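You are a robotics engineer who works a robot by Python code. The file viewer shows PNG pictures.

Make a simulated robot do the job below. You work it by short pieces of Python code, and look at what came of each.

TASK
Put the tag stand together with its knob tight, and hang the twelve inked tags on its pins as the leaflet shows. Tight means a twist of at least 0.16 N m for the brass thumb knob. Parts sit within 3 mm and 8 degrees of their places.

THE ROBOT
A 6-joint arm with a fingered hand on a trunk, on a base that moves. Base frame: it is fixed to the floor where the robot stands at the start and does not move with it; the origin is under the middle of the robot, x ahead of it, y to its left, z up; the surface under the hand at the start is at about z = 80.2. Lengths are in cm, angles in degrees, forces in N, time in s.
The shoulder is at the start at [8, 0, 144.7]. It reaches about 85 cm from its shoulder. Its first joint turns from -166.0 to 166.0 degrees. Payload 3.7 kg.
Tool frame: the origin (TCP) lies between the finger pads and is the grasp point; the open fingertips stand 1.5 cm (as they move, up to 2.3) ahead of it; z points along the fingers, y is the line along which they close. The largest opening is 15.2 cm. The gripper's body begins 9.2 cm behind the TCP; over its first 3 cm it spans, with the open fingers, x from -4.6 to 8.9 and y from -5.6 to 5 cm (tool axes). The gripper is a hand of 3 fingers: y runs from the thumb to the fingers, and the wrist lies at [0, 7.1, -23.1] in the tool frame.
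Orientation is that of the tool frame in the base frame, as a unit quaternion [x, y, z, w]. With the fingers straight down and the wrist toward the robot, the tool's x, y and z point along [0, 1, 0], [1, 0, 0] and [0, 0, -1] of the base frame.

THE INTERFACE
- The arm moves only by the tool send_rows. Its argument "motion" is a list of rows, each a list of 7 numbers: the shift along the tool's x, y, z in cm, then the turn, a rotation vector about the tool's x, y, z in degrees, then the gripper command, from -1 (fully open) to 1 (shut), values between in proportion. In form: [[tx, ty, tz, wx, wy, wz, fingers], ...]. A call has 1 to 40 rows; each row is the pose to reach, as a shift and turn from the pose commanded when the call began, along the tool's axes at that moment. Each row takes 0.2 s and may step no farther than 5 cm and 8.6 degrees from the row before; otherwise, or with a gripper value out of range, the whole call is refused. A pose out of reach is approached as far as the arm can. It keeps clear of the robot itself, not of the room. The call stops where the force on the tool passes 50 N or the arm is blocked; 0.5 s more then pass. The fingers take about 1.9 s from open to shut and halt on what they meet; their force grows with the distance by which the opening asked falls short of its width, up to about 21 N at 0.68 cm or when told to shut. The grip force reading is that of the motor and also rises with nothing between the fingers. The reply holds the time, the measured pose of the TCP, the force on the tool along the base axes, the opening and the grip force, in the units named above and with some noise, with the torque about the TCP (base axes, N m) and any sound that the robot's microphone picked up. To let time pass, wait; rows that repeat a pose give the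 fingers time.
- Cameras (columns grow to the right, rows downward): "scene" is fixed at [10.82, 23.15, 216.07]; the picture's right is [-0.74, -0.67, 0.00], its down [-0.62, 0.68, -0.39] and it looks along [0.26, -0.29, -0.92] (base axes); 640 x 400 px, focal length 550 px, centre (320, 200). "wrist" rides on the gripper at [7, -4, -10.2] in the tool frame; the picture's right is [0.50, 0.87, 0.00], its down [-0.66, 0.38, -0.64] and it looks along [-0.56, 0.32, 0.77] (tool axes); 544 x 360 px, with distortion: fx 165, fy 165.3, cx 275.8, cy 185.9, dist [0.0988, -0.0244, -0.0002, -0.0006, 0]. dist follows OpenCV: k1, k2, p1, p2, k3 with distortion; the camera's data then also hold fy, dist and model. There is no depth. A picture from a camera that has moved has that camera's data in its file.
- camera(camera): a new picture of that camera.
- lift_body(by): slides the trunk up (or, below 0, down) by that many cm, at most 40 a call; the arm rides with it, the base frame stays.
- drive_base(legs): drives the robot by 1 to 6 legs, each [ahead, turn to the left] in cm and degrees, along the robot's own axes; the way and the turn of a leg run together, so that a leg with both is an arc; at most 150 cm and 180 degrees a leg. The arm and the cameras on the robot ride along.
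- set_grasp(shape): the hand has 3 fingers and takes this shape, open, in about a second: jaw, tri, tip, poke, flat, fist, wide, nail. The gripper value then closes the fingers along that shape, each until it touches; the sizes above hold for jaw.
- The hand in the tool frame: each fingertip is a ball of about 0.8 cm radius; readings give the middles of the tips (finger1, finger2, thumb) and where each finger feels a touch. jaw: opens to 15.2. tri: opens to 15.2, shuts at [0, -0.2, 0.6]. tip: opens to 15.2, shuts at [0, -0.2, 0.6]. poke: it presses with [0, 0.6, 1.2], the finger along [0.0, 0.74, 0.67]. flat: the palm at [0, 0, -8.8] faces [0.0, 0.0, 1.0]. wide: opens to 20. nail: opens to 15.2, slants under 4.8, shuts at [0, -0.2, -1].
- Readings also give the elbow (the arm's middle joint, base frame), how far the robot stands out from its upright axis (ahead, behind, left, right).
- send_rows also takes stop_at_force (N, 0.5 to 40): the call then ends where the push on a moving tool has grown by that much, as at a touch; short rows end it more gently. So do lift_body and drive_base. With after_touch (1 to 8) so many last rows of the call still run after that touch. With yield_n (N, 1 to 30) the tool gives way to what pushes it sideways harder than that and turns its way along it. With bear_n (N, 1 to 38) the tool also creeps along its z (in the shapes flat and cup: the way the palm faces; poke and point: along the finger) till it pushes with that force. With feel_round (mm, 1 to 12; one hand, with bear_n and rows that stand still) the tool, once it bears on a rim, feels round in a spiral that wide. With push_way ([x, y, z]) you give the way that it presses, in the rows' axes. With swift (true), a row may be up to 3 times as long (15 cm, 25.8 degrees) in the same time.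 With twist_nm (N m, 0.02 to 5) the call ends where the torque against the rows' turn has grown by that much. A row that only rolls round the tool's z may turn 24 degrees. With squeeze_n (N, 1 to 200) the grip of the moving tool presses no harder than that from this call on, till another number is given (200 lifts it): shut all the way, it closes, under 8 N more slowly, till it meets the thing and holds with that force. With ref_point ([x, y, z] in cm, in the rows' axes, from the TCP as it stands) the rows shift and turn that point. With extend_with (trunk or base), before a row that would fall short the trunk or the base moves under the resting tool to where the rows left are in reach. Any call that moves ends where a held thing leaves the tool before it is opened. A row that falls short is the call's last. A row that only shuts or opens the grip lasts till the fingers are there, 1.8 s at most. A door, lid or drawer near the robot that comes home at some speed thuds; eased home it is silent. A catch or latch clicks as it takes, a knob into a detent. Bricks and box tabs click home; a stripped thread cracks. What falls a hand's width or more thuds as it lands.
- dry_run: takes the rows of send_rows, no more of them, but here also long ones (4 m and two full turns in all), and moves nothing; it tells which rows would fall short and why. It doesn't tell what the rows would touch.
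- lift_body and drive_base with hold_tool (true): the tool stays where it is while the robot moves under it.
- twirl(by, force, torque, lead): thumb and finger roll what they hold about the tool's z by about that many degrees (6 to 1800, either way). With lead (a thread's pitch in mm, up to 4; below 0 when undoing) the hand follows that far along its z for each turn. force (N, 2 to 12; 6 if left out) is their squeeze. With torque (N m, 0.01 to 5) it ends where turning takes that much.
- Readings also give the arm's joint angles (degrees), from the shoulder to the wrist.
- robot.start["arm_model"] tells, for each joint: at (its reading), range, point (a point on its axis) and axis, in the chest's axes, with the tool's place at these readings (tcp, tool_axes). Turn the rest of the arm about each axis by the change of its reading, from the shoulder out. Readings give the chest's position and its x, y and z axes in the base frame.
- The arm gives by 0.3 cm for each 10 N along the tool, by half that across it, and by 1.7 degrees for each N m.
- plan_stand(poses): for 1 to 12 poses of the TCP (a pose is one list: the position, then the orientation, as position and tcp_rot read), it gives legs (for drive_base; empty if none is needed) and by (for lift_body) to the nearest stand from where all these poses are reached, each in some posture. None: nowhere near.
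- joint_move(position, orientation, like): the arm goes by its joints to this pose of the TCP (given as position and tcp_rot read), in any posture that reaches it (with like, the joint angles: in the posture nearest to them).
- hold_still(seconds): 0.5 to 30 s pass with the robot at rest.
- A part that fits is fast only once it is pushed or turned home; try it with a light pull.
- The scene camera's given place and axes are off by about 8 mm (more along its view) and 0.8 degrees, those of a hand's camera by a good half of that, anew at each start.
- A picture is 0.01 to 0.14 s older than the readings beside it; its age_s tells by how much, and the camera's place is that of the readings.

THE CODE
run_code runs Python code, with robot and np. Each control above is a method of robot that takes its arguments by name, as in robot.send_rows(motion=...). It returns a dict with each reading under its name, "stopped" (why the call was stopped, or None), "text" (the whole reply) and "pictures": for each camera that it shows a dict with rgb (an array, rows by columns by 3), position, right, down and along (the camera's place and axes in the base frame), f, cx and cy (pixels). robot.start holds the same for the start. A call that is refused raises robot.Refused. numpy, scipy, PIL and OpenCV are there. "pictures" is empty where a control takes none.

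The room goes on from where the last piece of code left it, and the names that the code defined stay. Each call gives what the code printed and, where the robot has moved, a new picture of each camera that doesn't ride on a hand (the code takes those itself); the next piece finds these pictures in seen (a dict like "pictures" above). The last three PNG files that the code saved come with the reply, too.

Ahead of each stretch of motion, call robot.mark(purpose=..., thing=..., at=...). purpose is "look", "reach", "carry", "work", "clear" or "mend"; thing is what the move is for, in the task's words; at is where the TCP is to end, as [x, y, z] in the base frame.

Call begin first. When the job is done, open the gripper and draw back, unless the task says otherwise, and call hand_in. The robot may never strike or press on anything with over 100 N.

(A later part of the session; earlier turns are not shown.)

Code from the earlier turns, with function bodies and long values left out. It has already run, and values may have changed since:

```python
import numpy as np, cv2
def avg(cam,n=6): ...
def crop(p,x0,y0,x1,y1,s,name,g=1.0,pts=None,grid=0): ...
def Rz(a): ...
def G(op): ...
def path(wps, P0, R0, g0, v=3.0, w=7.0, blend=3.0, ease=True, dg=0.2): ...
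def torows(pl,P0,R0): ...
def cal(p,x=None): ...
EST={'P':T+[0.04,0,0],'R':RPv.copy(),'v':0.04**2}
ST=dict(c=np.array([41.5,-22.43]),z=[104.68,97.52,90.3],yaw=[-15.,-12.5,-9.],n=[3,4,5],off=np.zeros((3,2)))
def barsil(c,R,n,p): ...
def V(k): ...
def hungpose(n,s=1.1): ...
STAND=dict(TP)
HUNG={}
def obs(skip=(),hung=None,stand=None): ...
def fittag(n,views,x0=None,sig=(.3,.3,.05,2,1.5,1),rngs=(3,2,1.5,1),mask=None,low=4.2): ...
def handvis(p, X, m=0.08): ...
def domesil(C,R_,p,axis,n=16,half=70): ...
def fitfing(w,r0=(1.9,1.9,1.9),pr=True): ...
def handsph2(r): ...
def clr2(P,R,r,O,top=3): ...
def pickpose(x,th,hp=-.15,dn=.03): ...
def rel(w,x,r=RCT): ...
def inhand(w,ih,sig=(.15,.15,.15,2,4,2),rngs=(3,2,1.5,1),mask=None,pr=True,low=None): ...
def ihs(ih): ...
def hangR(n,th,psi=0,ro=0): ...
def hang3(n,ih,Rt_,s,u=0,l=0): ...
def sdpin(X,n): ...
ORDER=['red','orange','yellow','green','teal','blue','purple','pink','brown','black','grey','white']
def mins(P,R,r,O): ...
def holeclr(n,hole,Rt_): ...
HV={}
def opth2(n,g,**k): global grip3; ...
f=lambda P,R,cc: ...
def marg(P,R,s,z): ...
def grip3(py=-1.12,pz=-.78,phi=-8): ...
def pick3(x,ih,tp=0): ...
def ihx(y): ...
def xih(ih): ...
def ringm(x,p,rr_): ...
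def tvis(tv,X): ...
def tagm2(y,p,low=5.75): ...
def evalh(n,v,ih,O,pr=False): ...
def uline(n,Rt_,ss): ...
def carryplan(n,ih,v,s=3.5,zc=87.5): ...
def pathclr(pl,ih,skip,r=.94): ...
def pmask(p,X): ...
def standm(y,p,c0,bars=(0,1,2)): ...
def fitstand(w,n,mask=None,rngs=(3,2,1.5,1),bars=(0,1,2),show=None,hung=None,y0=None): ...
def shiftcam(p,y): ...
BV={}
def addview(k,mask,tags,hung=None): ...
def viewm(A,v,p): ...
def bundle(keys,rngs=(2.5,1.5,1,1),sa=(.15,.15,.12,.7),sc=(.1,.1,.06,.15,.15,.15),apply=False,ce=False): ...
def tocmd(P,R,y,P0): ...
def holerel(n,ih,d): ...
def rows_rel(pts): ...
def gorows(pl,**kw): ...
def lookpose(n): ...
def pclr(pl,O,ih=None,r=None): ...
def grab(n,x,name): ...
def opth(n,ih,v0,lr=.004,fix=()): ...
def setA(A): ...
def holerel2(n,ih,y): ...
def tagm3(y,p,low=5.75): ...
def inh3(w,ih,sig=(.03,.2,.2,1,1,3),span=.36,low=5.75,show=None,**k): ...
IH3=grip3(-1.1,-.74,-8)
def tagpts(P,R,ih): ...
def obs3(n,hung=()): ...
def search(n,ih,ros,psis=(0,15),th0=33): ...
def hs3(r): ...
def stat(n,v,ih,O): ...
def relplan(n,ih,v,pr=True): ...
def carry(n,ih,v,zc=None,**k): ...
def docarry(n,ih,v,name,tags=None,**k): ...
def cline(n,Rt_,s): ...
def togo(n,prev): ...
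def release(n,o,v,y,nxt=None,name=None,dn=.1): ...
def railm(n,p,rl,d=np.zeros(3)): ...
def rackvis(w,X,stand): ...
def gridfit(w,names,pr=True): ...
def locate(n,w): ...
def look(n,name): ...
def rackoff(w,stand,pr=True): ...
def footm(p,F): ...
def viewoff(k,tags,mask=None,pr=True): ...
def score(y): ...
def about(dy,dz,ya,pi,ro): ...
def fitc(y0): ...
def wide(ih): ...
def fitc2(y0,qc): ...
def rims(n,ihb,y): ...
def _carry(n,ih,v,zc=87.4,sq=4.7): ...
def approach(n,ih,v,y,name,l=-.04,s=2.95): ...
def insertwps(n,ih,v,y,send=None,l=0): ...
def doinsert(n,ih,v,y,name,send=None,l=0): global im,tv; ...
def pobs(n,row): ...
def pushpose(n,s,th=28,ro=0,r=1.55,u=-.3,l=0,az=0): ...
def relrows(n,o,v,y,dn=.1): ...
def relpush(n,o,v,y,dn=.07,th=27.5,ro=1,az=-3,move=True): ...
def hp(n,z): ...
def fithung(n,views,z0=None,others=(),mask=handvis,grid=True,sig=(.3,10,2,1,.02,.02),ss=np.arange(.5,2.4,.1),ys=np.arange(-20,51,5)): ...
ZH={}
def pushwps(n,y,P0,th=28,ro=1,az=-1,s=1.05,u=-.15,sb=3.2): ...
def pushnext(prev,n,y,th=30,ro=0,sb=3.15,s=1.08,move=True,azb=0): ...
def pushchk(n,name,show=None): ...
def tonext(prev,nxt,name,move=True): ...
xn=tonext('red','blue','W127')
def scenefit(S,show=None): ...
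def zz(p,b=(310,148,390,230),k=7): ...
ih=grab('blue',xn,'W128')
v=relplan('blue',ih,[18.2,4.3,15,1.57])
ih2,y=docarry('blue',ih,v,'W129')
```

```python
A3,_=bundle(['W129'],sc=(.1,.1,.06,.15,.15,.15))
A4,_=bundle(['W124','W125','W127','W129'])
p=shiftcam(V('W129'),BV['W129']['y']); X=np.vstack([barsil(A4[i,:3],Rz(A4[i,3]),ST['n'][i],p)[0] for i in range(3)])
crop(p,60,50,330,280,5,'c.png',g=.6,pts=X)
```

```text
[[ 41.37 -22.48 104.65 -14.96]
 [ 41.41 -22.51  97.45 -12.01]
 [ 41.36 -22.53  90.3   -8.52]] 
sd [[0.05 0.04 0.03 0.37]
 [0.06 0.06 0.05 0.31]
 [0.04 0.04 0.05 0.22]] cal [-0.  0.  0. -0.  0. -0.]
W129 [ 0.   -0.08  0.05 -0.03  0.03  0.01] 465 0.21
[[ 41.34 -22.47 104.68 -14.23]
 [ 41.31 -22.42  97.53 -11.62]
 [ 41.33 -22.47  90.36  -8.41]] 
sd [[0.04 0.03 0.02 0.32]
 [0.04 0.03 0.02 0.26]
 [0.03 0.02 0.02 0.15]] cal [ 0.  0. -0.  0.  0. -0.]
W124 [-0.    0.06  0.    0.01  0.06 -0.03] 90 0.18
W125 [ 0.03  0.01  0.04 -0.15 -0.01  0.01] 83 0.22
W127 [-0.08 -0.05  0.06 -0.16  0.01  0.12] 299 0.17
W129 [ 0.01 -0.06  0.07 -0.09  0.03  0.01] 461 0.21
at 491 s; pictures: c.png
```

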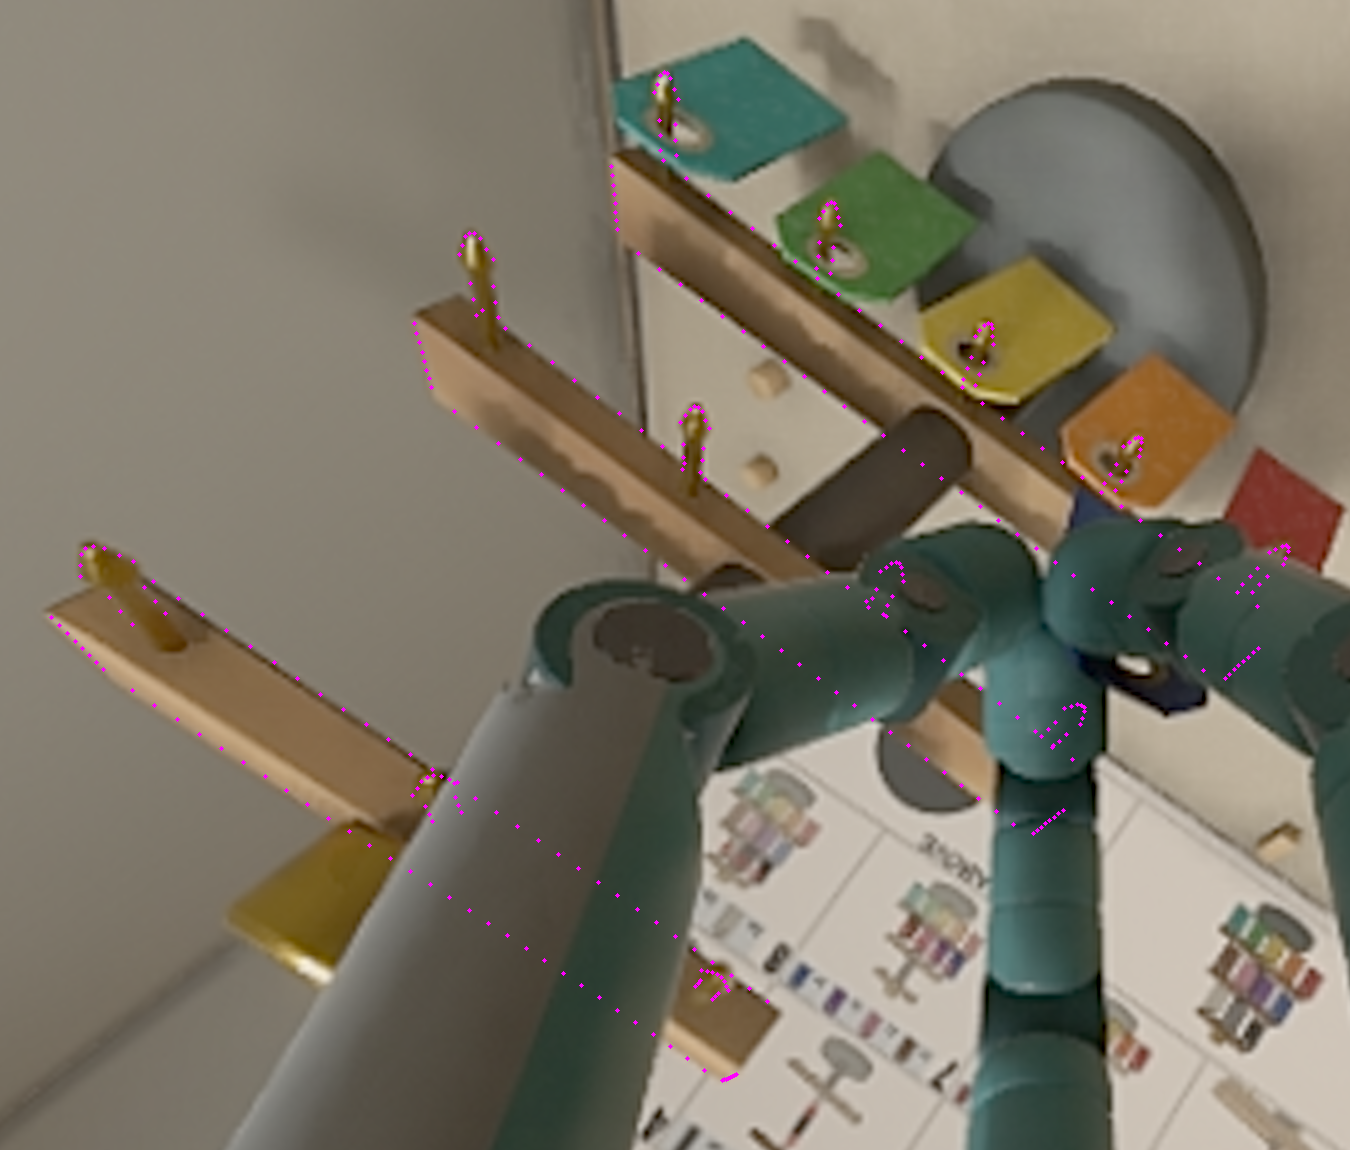

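```python
setA((A3+A4)/2); y=viewoff('W129',list(STAND)); p=shiftcam(V('W129'),y)
for m in ORDER[:5]: HUNG[m]=hungpose(m,1.05)
for m in ORDER[:4:][::-1][:3]+['teal']:
    print(m,end=' '); ZH[m]=fithung(m,[p],z0=[1.1,0,0,0,0,0],others=[HUNG[k] for k in HUNG if k!=m],sig=(.3,10,3,5,.15,.1),mask=pmask)
ih=ihx((xih(ih)+xih(ih2))/2+[0,-.01,.01,0,0,0]); holerel2('blue',ih,y)
ih2,y=approach('blue',ih,v,y,'W130')
```

```text
W129 true-EST [-0.02 -0.08  0.06  0.02 -0.14  0.03] n 775 med 0.24 sd [0.01 0.01 0.01]
green fit [ 1.003 -0.595  0.288 -4.812  0.12  -0.097] n [71] med 0.12 inl 0.76
yellow fit [ 1.196  0.518  0.17   5.81  -0.272 -0.023] n [71] med 0.11 inl 0.93
orange fit [ 1.093 -0.188  0.352  3.845 -0.231 -0.077] n [60] med 0.11 inl 0.92
teal fit [ 1.18  -1.891  0.151 -2.178  0.058 -0.029] n [71] med 0.12 inl 0.8
hole s,left,up [ 4.69 -0.07  0.13]
stopped None | P [ 38.23 -16.42  98.12] inn [0.09 0.   0.14] [-0.13  0.14 -0.18] F [-0.8, -0.1, -0.3] M [-0.02, 0.01, 0.0] op 0.61 gf 3.1 q [78, 19, 104, -48, -79, -114] chest [-3.66, 14.29, 136.02]
   fingertips: [[0.77, 0.44, 0.5], [-0.81, 0.36, 0.37], [0.0, -0.91, 0.53]] | touch: [[0.06, 0.36, 0.56], [-0.15, 0.32, 0.54], -]
grid [ 0.   -0.04] score 6.73
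fit [-0.024  1.586 -0.327 -0.104  0.928  5.889] n [47] med 0.2 inl 0.77
pinch on tag [-0.01 -1.22 -0.71] margin 0.21 hole [-0.01  1.69  0.7 ]
W130 true-EST [ 0.08 -0.11  0.   -0.02 -0.13 -0.05] n 783 med 0.25 sd [0.01 0.01 0.  ]
hole s,left,up [ 2.79 -0.05 -0.08]
want [-0.01 -0.06]
at 493 s; pictures: scene, c.png
```

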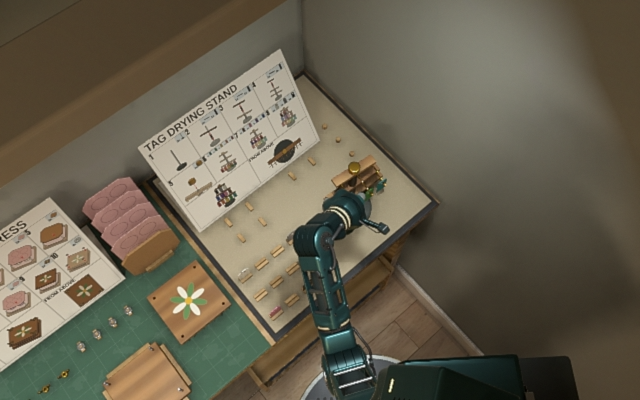

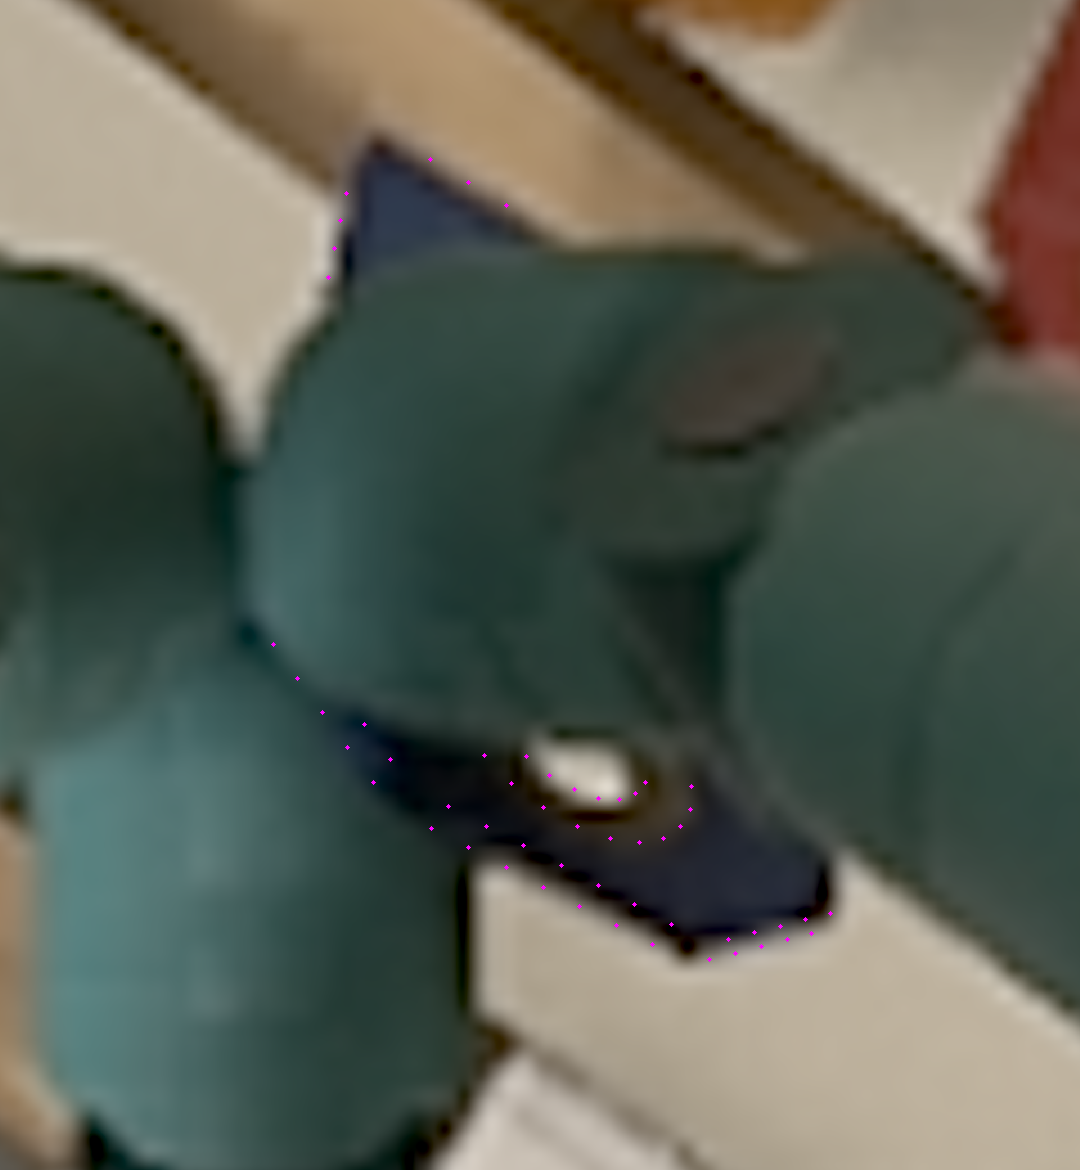

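```python
ih=ihx((xih(ih)+xih(ih2))/2)
o,y=doinsert('blue',ih,v,y,'W131')
```

```text
[[2.7, -0.01, -0.06], [2.09, -0.01, -0.06], [1.86, 0.01, 0.06], [1.57, 0.01, 0.06]] 0.2 0.19
stopped None | P [ 39.44 -16.6   98.22] inn [-0.01  0.01 -0.06] [-0.26  0.07  0.06] F [0.6, 0.2, -0.2] M [0.0, 0.01, 0.02] op 0.61 gf 2.9 q [77, 20, 102, -48, -79, -114] chest [-3.65, 14.28, 136.02]
   fingertips: [[0.77, 0.44, 0.5], [-0.81, 0.36, 0.37], [0.0, -0.91, 0.53]] | touch: [[0.11, 0.41, 0.49], [-0.08, 0.36, 0.48], -]
grid [0. 0.] score 6.24
fit [-0.032  1.57  -0.341  0.571  1.065  6.115] n [48] med 0.22 inl 0.75
pinch on tag [-0.03 -1.2  -0.72] margin 0.22 hole [-0.01  1.68  0.68]
W131 true-EST [ 0.05 -0.04  0.01 -0.13 -0.06  0.09] n 808 med 0.28 sd [0.01 0.01 0.  ]
hole s,left,up [1.62 0.08 0.04]
tilt 18 clear 0.16 at s,l,u [ 1.43 -0.21 -0.23] rim s 1.41..1.83 nearest rim l,u [0.18 0.42] normal [0.95 0.08 0.31]
hole s,left,up [1.62 0.08 0.04]
at 495 s; pictures: scene, W131.png, c.png
```

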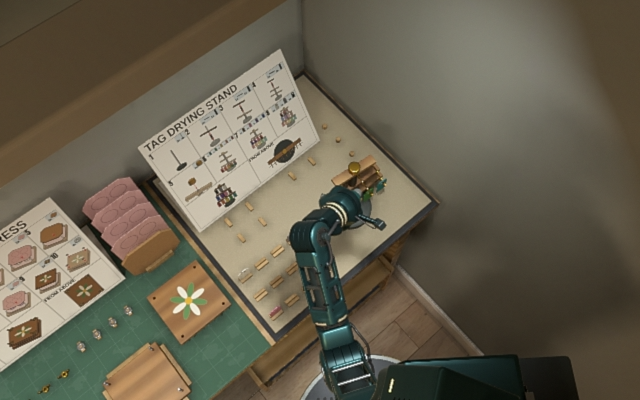

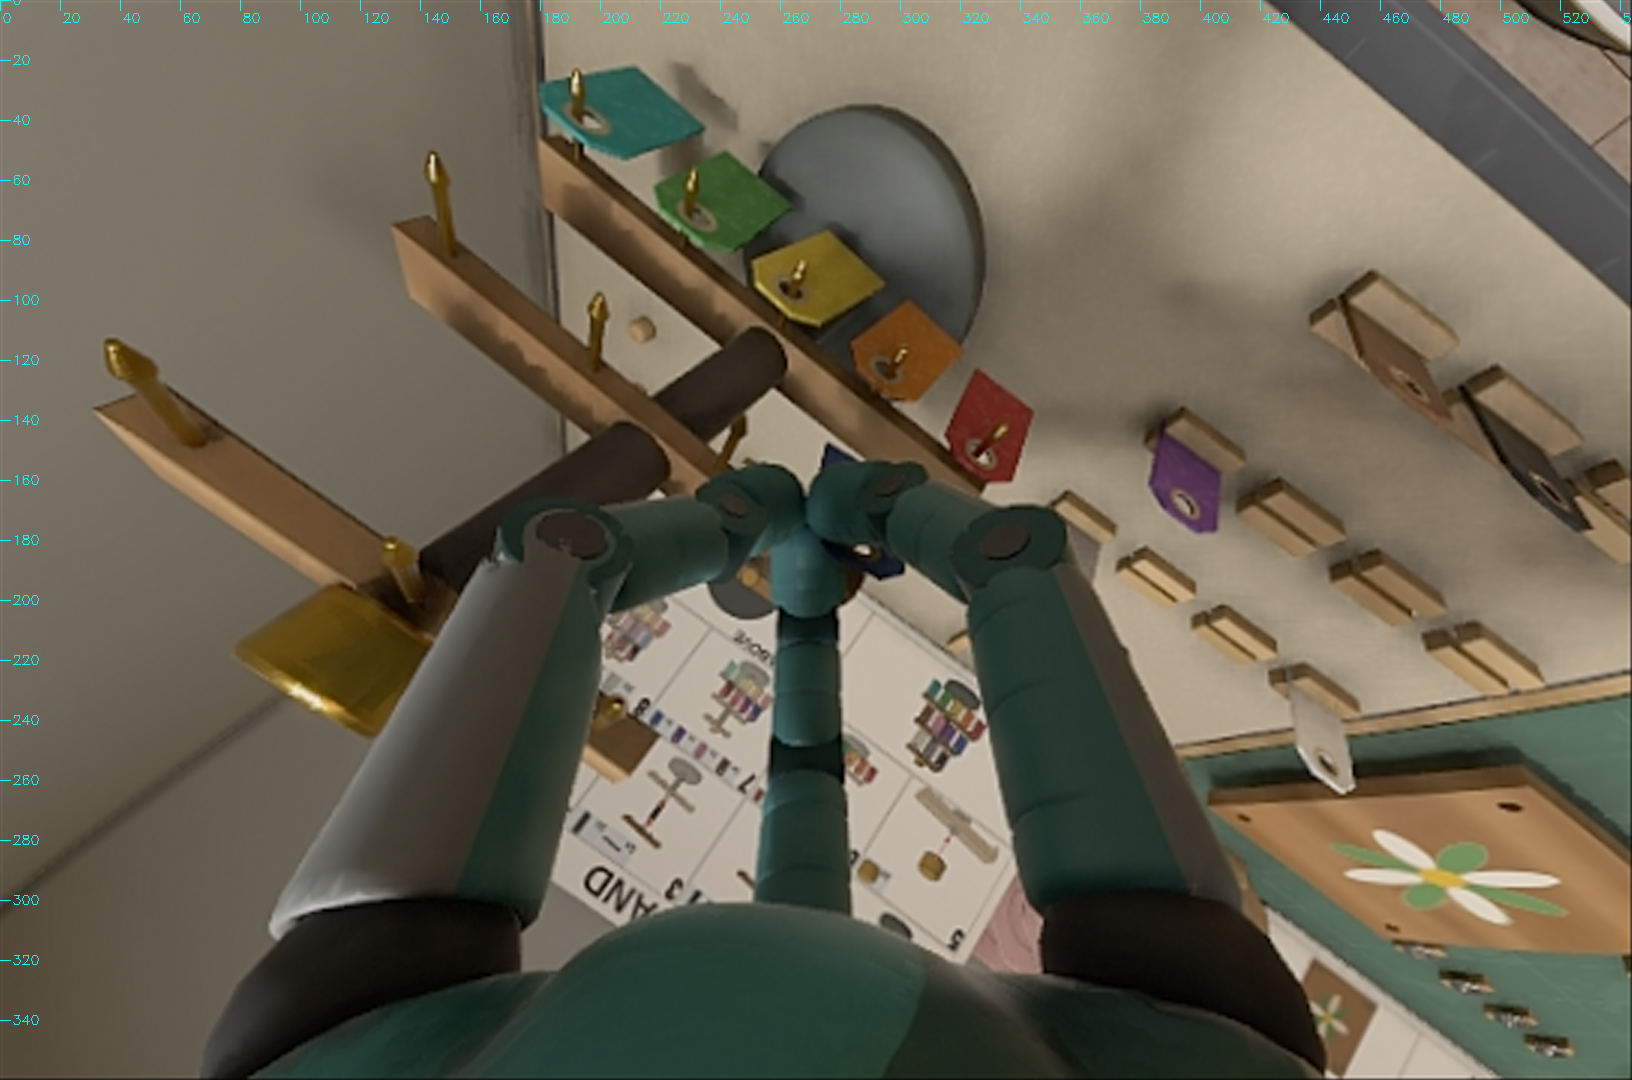

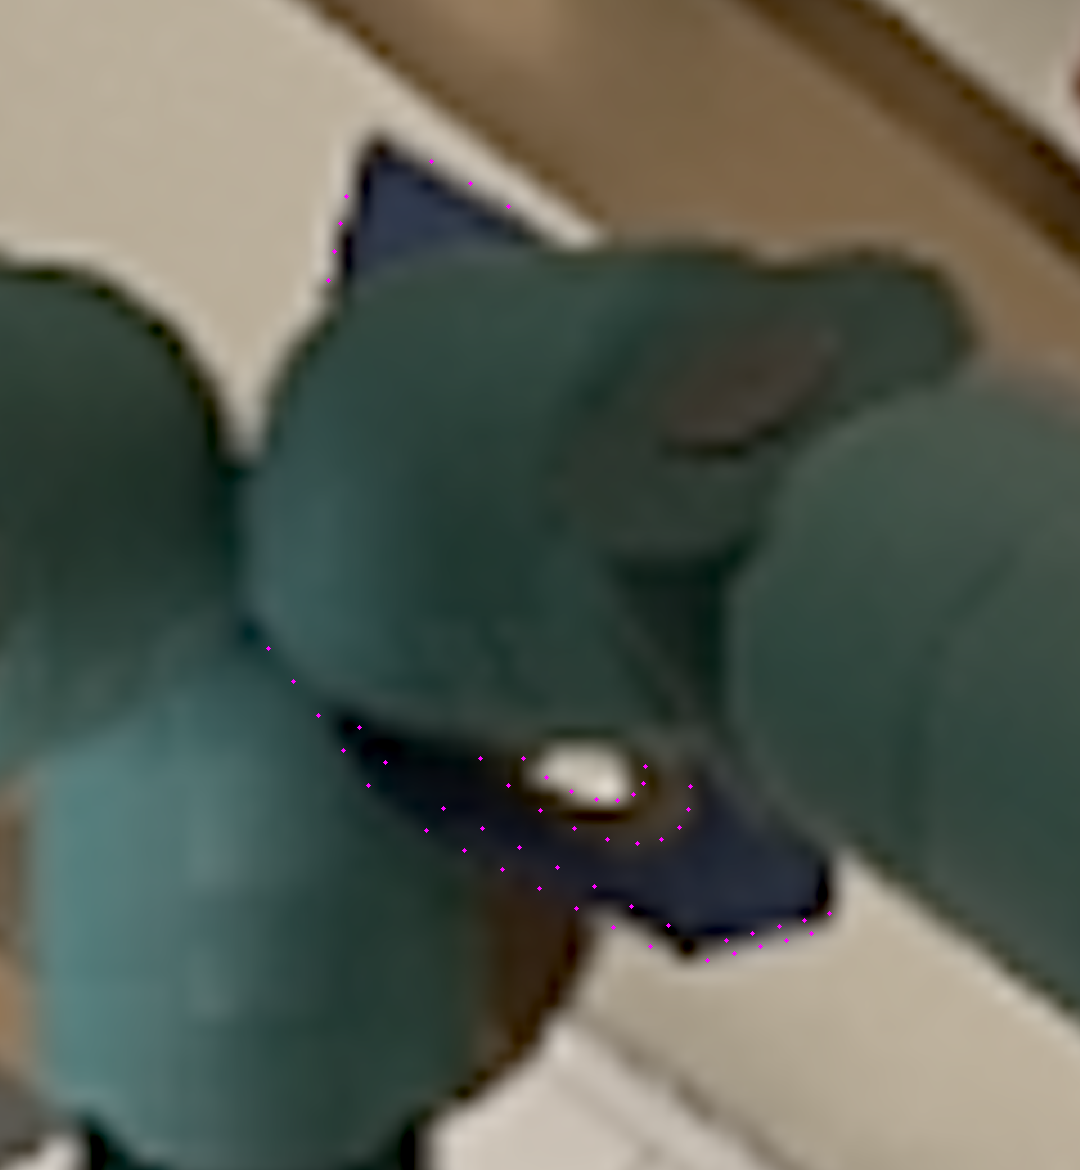

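```python
def release(n,o,v,y,nxt,name,dn=.1):
    P0=EST['P'].copy(); R0=EST['R'].copy(); pl=relrows(n,o,v,y,dn)
    HUNG[n]=hungpose(n,1.8); HUNG[n][3]+=v[1]
    Pe=pl[-1][0]; E0=EST['P']; EST['P']=Pe
    wps,vv=togo(nxt,n); EST['P']=E0
    p2=path(wps,Pe,R0,G(1.05),vv,7,2,True,.2); m=pclr([(P+y[:3],R,g) for P,R,g in p2],obs())
    t=robot.dry_run(motion=torows(pl+p2,P0,R0))['text']
    if m<.15 or 'every row is in reach' not in t: print('NOT MOVED',t); HUNG.pop(n); return
    robot.mark(purpose='clear',thing=n+' tag',at=[float(t) for t in p2[2][0]])
    r=gorows(pl+p2[:3])
    robot.mark(purpose='reach',thing=nxt+' tag',at=[float(t) for t in pick3(STAND[nxt],IH3)[0]])
    r=gorows(p2[3:])
    xn=look(nxt,name); S=cal(avg('scene',2)); crop(S,305,150,395,245,12,'s.png',g=.7); return xn
xn=release('blue',o,v,y,'purple','W132',dn=.1)
```

```text
release ['own 0.16', 'stand 0.22', 'stand 0.54', 'stand 0.82', 'p_grey 0.95']
hand 0.66:blue/f2 0.68:blue/f2 1.06:blue/f2 1.39:blue/f2 2.23:blue/f2 3.06:blue/thumb 2.32:blue/thumb 1.88:blue/thumb 1.69:purple/f1 1.06:purple/f1 0.85:purple/f1
ik ok True q5 [-80, -81, -87, -93, -92, -90] q3 [104, 108, 111, 99, 86, 84]
stopped None | P [ 37.14 -16.44  99.64] inn [-0.04 -0.12 -0.01] [-0.22 -0.11  0.01] F [0.1, 0.2, -0.4] M [0.01, -0.02, 0.0] op 1.08 gf 0.1 q [79, 18, 109, -46, -81, -118] chest [-3.68, 14.29, 136.02]
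   fingertips: [[1.18, 0.66, 0.61], [-1.25, 0.67, 0.61], [-0.04, -1.33, 0.6]]
stopped None | P [40.32 -6.29 88.75] inn [-0.02  0.14  0.08] [ 0.09 -0.07  0.19] F [0.1, -0.2, 0.5] M [-0.01, 0.02, 0.0] op 1.51 gf 0.1 q [67, 22, 86, -46, -91, -112] chest [-3.66, 14.28, 136.02]
   fingertips: [[1.46, 0.77, 0.59], [-1.43, 0.78, 0.59], [0.01, -1.44, 0.6]]
rack true-EST [-0.04 -0.    0.08 -0.12 -0.12  0.1 ] n 198 med 0.2
by rack [40.53 -5.29 86.77]
fit [40.663 -5.359 86.771 -7.662 -0.065 -0.391] n [22] med 0.1 inl 0.91
at 499 s; pictures: scene, W132.png, s.png
```

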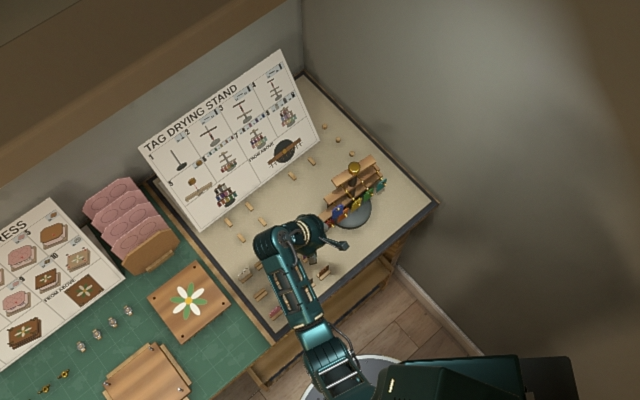

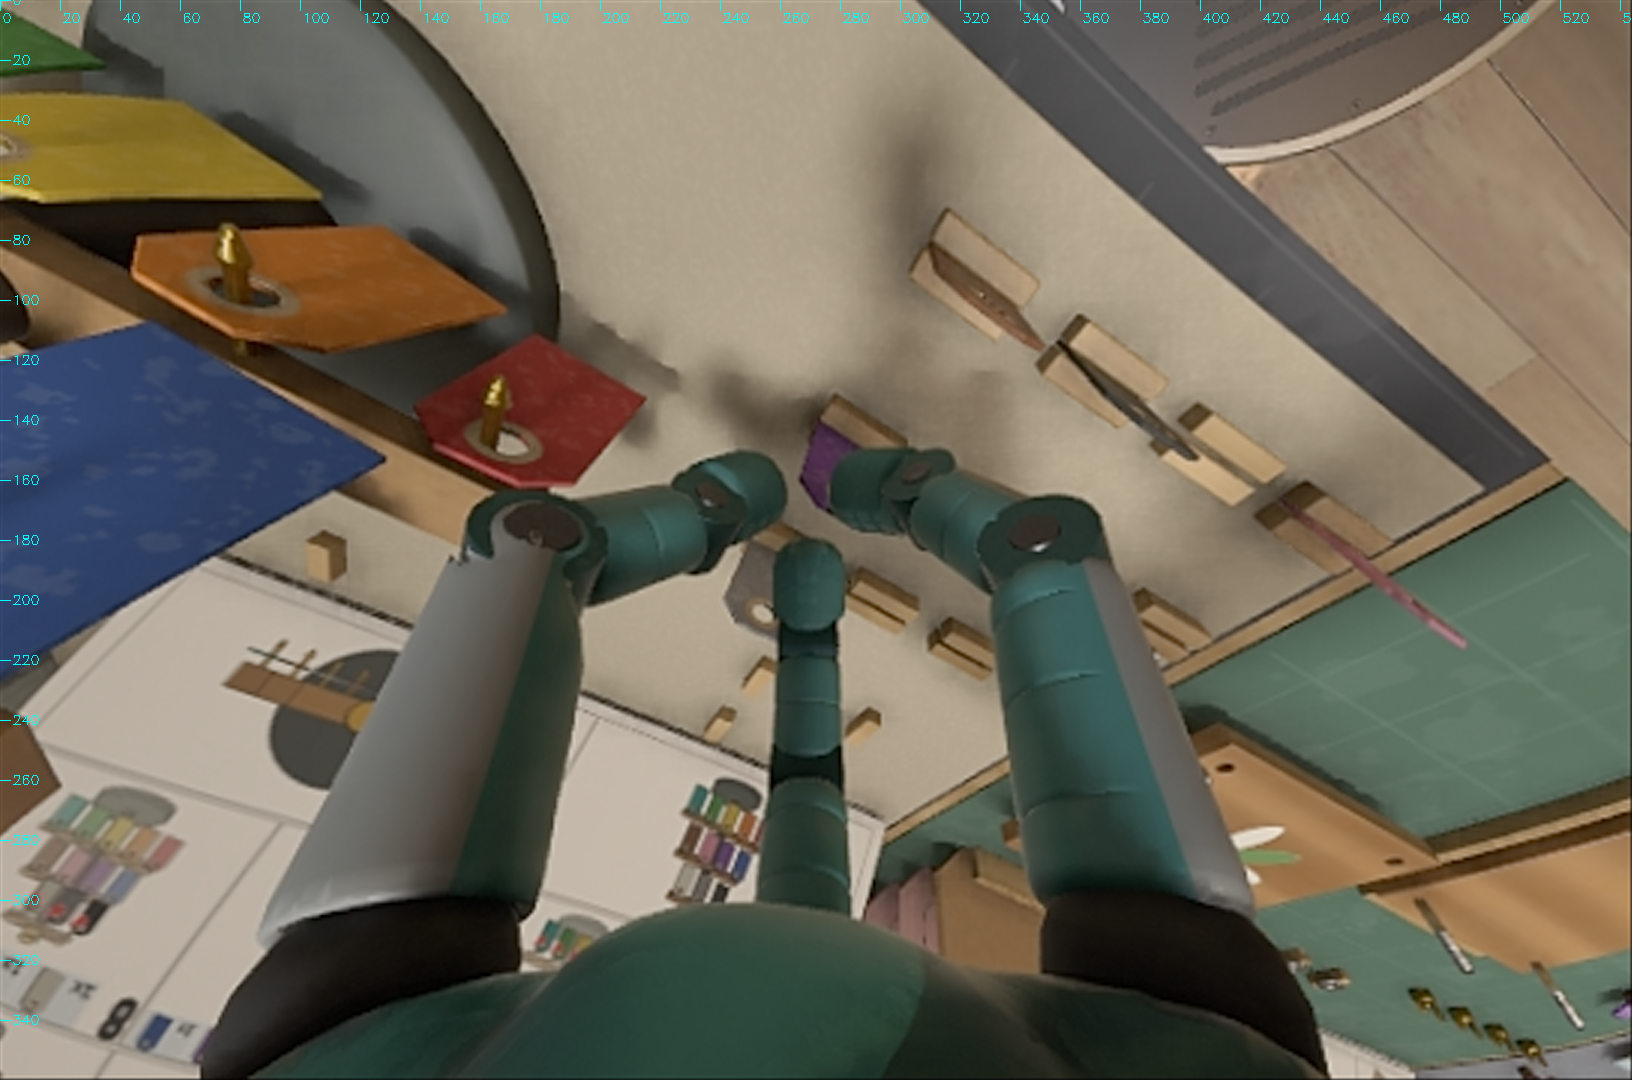

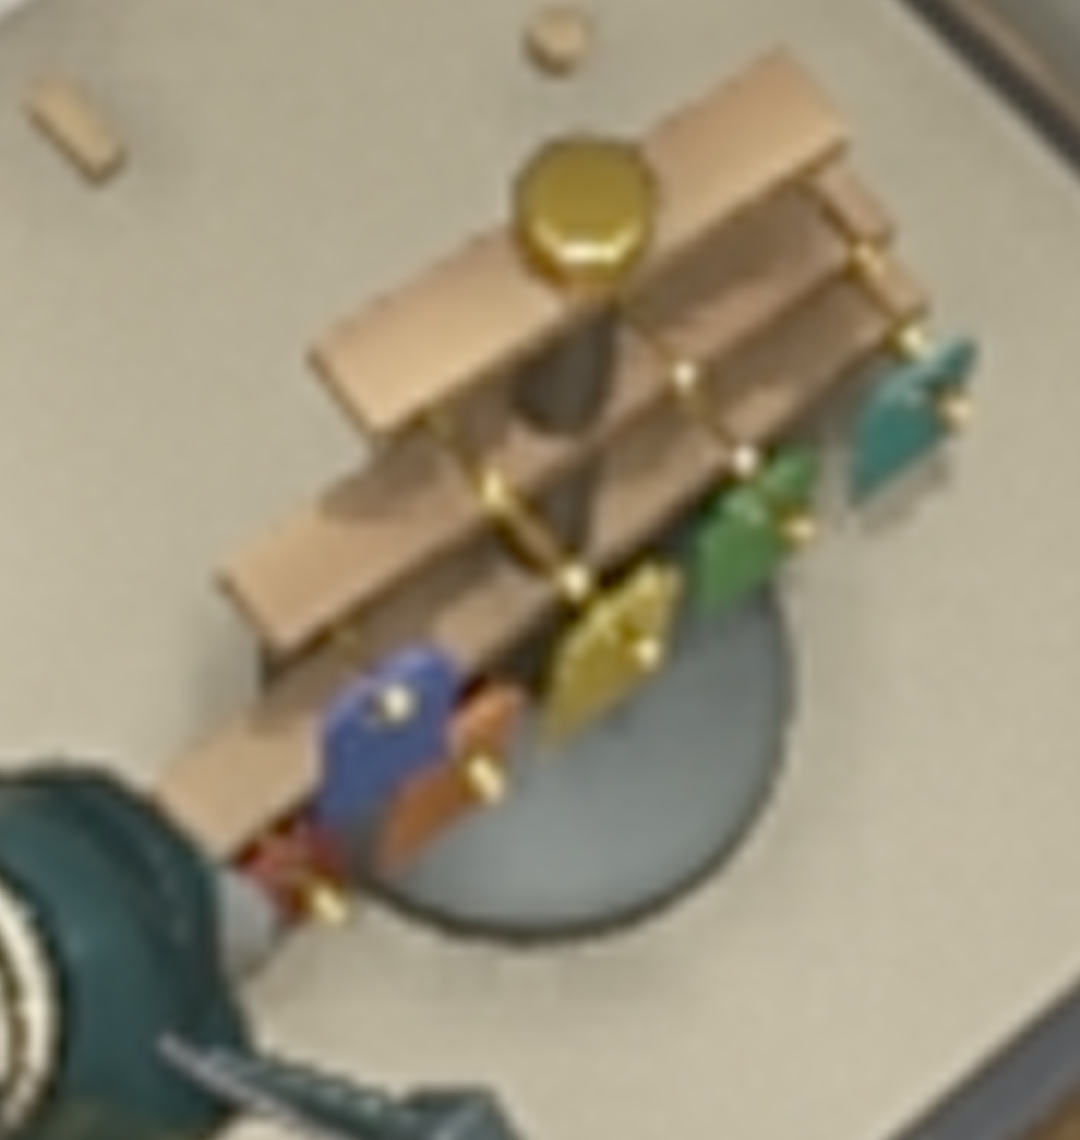

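```python
p=shiftcam(V('W131'),BV['W131']['y'])
for m in ORDER[:5]:
    print(m,end=' '); ZH[m]=fithung(m,[p],z0=[1.1,0,0,0,0,0],others=[HUNG[k] for k in ORDER[:5] if k!=m],sig=(.3,10,3,5,.15,.1),mask=pmask)
xn[:2]=(xn[:2]*.7+.3*np.array([40.53,-5.29]))
ih=grab('purple',xn,'W133')
```

```text
red fit [ 0.901 -1.356 -0.607 -3.358  0.096 -0.079] n [69] med 0.12 inl 0.72
orange fit [ 1.068 -0.769  0.54   4.108 -0.251 -0.126] n [70] med 0.1 inl 0.87
yellow fit [ 1.165  0.725  0.316  5.505 -0.281 -0.076] n [70] med 0.07 inl 0.99
green fit [ 1.028 -1.014  0.6   -4.119  0.141 -0.021] n [69] med 0.29 inl 0.7
teal fit [ 1.193 -1.618  0.071 -2.821  0.086 -0.018] n [71] med 0.1 inl 0.86
room [(0.42, 'purple/f1'), (0.78, 'red/thumb'), (1.65, 'stand/thumb')] [(1.64, 'stand/thumb'), (1.74, 'pins/thumb'), (1.97, 'blue/thumb')]
stopped None | P [40.45 -6.85 86.65] inn [0.09 0.   0.08] [ 0.07  0.01 -0.09] F [-0.1, -0.1, -0.7] M [0.03, -0.01, 0.0] op 0.65 gf 3.5 q [68, 23, 81, -46, -88, -109] chest [-3.65, 14.28, 136.02]
   mean force: [-0.03, -0.06, 0.32] | fingertips: [[0.73, 0.47, 0.51], [-0.8, 0.46, 0.54], [0.0, -0.92, 0.57]] | touch: [[0.14, 0.41, 0.6], [-0.1, 0.37, 0.52], -]
grid [-0.   -0.08] score 4.98
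fit [-0.017  1.426 -0.523  0.597  0.942  7.233] n [52] med 0.19 inl 0.88
pinch on tag [-0.01 -1.1  -0.89] margin 0.42 hole [0.   1.56 0.5 ]
at 501 s; pictures: scene, c.png
```

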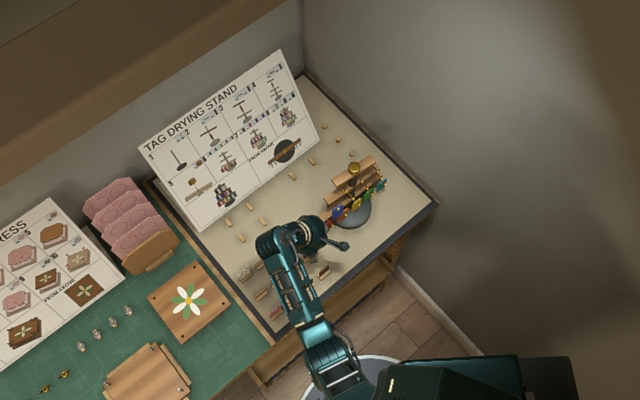

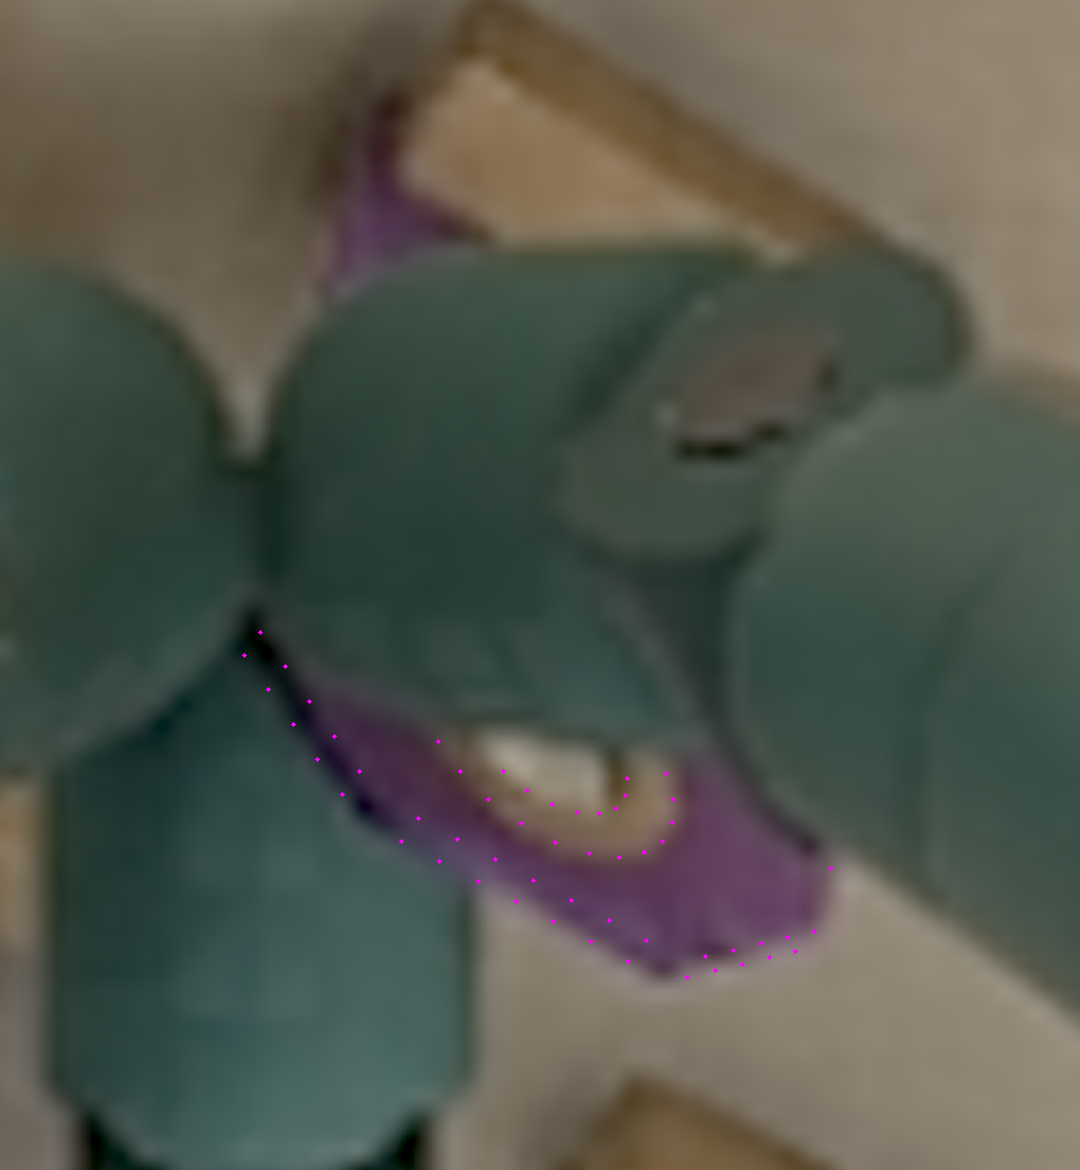

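```python
SG=search('purple',ih,(-5,10,20,30,38,45,52),(0,20),22)
```

```text
purple [43.55  3.54 -5.    1.5 ] tilt 44 [('own', 0.08), ('head', 0.08), ('hole', 0.1), ('p_pink', 0.1), ('stand', 0.11)] [[99, 17, 101, -6, -61, -118]]
purple [ 6.89 27.12 10.    2.08] tilt 28 [('p_black', -0.41), ('stand', -0.4), ('head', -0.39), ('own', -0.21), ('p_grey', 0.18)] [[88, 26, 97, -24, -69, -146]]
purple [16.87 17.99 20.    1.74] tilt 24 [('head', -0.03), ('stand', -0.02), ('T_stand', -0.01), ('p_black', -0.01), ('p_grey', 0.0)] [[85, 18, 101, -39, -62, -124]]
purple [19.25 10.3  30.    1.67] tilt 22 [('own', 0.05), ('head', 0.06), ('p_grey', 0.11), ('T_stand', 0.15), ('hole', 0.21)] [[78, 16, 97, -62, -64, -103]]
purple [16.79 10.58 38.    1.68] tilt 20 [('own', 0.05), ('head', 0.06), ('p_grey', 0.11), ('hole', 0.22), ('stand', 0.28)] [[74, 16, 93, -75, -63, -95]]
purple [10.73 20.32 45.    1.61] tilt 23 [('own', 0.11), ('head', 0.11), ('stand', 0.12), ('p_grey', 0.19), ('T_stand', 0.19)] [[75, 12, 93, -81, -53, -96]]
purple [11.89 19.65 52.    1.64] tilt 23 [('own', 0.07), ('head', 0.08), ('stand', 0.09), ('T_stand', 0.13), ('hole', 0.21)] [[73, 11, 88, -94, -55, -82]]
at 501 s; pictures: none, as the robot has not moved
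```

```python
O=obs3('purple',ORDER[:6]); O.pop('wall')
for vv_ in([10.7,20.3,45,1.61],[12,24,44,1.56],[13,22,42,1.58],[12,23,46,1.58],[14,18,41,1.62]):
    m,t=stat('purple',vv_,ih,O); print(vv_,'tilt %.0f'%t,[(k,round(float(x),2)) for k,x in sorted(m.items(),key=lambda a:a[1])[:7]]); relplan('purple',ih,vv_)
```

```text
[10.7, 20.3, 45, 1.61] tilt 23 [('own', 0.11), ('head', 0.11), ('stand', 0.12), ('p_grey', 0.19), ('T_stand', 0.2), ('hole', 0.21), ('p_black', 0.96)]
d1 [-0.3   0.58  0.61] d2 [-0.12  0.25  0.72] ['own 0.34', 'p_grey 0.37', 'p_grey 0.37', 'p_grey 0.74'] [0.64 0.64 0.61 0.43]
[12, 24, 44, 1.56] tilt 27 [('T_stand', -0.11), ('p_grey', -0.03), ('own', 0.11), ('stand', 0.12), ('head', 0.13), ('hole', 0.19), ('blue', 1.04)]
d1 [-0.31  0.8   0.72] d2 [-0.07  0.23  0.63] ['own 0.31', 'p_grey 0.35', 'p_grey 0.37', 'p_grey 0.71'] [0.67 0.68 0.76 0.54]
[13, 22, 42, 1.58] tilt 25 [('p_grey', -0.19), ('T_stand', -0.05), ('own', 0.1), ('head', 0.12), ('stand', 0.14), ('hole', 0.2), ('blue', 1.19)]
d1 [-0.31  0.94  0.75] d2 [-0.1   0.21  0.58] ['own 0.29', 'p_grey 0.33', 'p_grey 0.37', 'p_grey 0.78'] [0.65 0.66 0.78 0.54]
[12, 23, 46, 1.58] tilt 26 [('T_stand', -0.05), ('own', 0.1), ('head', 0.12), ('stand', 0.15), ('hole', 0.2), ('p_grey', 0.23), ('blue', 0.99)]
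d1 [-0.3   0.54  0.6 ] d2 [-0.12  0.25  0.69] ['own 0.33', 'p_grey 0.36', 'p_grey 0.37', 'p_grey 0.76'] [0.64 0.64 0.61 0.43]
[14, 18, 41, 1.62] tilt 23 [('p_grey', -0.12), ('own', 0.08), ('head', 0.1), ('T_stand', 0.11), ('stand', 0.19), ('hole', 0.21), ('T_blue', 1.36)]
d1 [-0.31  0.91  0.75] d2 [-0.12  0.24  0.66] ['own 0.29', 'p_grey 0.32', 'p_grey 0.36', 'p_grey 0.86'] [0.72 0.73 0.81 0.57]
at 501 s; pictures: none, as the robot has not moved
```

```python
v=relplan('purple',ih,[10.7,20.3,45.5,1.61]); HV['purple']=v
ih2,y=docarry('purple',ih,v,'W134')
```

```text
d1 [-0.3   0.53  0.59] d2 [-0.12  0.25  0.73] ['own 0.34', 'p_grey 0.37', 'p_grey 0.37', 'p_grey 0.75'] [0.64 0.64 0.59 0.42]
hand 0.96:red/thumb 1.25:red/thumb 1.92:red/thumb 2.10:blue/thumb 2.58:blue/thumb 3.07:blue/thumb 3.33:blue/thumb 3.77:blue/thumb 4.16:blue/f2 3.71:blue/f2 2.91:pins/f2 2.37:pins/f2 2.32:pins/f2 1.58:pins/f2 1.01:pins/f2 0.82:pins/f2
tag -0.51:rails -0.12:rails 1.45:rails 3.60:rails 4.32:red 3.68:red 3.21:pins 2.78:pins 3.27:pins 3.46:pins 4.02:pins 3.65:pins 3.10:pins 2.27:pins 1.86:pins 1.73:pins
ik ok True q5 [-87, -90, -94, -86, -75, -62, -51, -51] q3 [80, 85, 95, 104, 109, 108, 103, 100]
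stopped None | P [ 35.97 -19.8   98.59] inn [ 0.07 -0.1   0.02] [ 0.14 -0.03 -0.18] F [0.2, -1.0, 0.2] M [0.0, 0.03, -0.01] op 0.65 gf 3.3 q [76, 7, 100, -79, -52, -98] chest [-3.66, 14.28, 136.02]
   fingertips: [[0.73, 0.47, 0.51], [-0.8, 0.46, 0.54], [0.0, -0.92, 0.57]] | touch: [[0.11, 0.39, 0.54], [-0.11, 0.4, 0.49], -]
grid [0.   0.04] score 6.33
fit [-0.015  1.416 -0.488  0.618  1.754  7.174] n [52] med 0.21 inl 0.83
pinch on tag [ 0.01 -1.08 -0.86] margin 0.41 hole [0.02 1.54 0.53]
W134 true-EST [-0.01 -0.1   0.06 -0.1   0.02 -0.01] n 265 med 0.23 sd [0.02 0.01 0.01]
hole s,left,up [ 4.61 -0.21  0.11]
at 505 s; pictures: scene, W134.png, c.png
```

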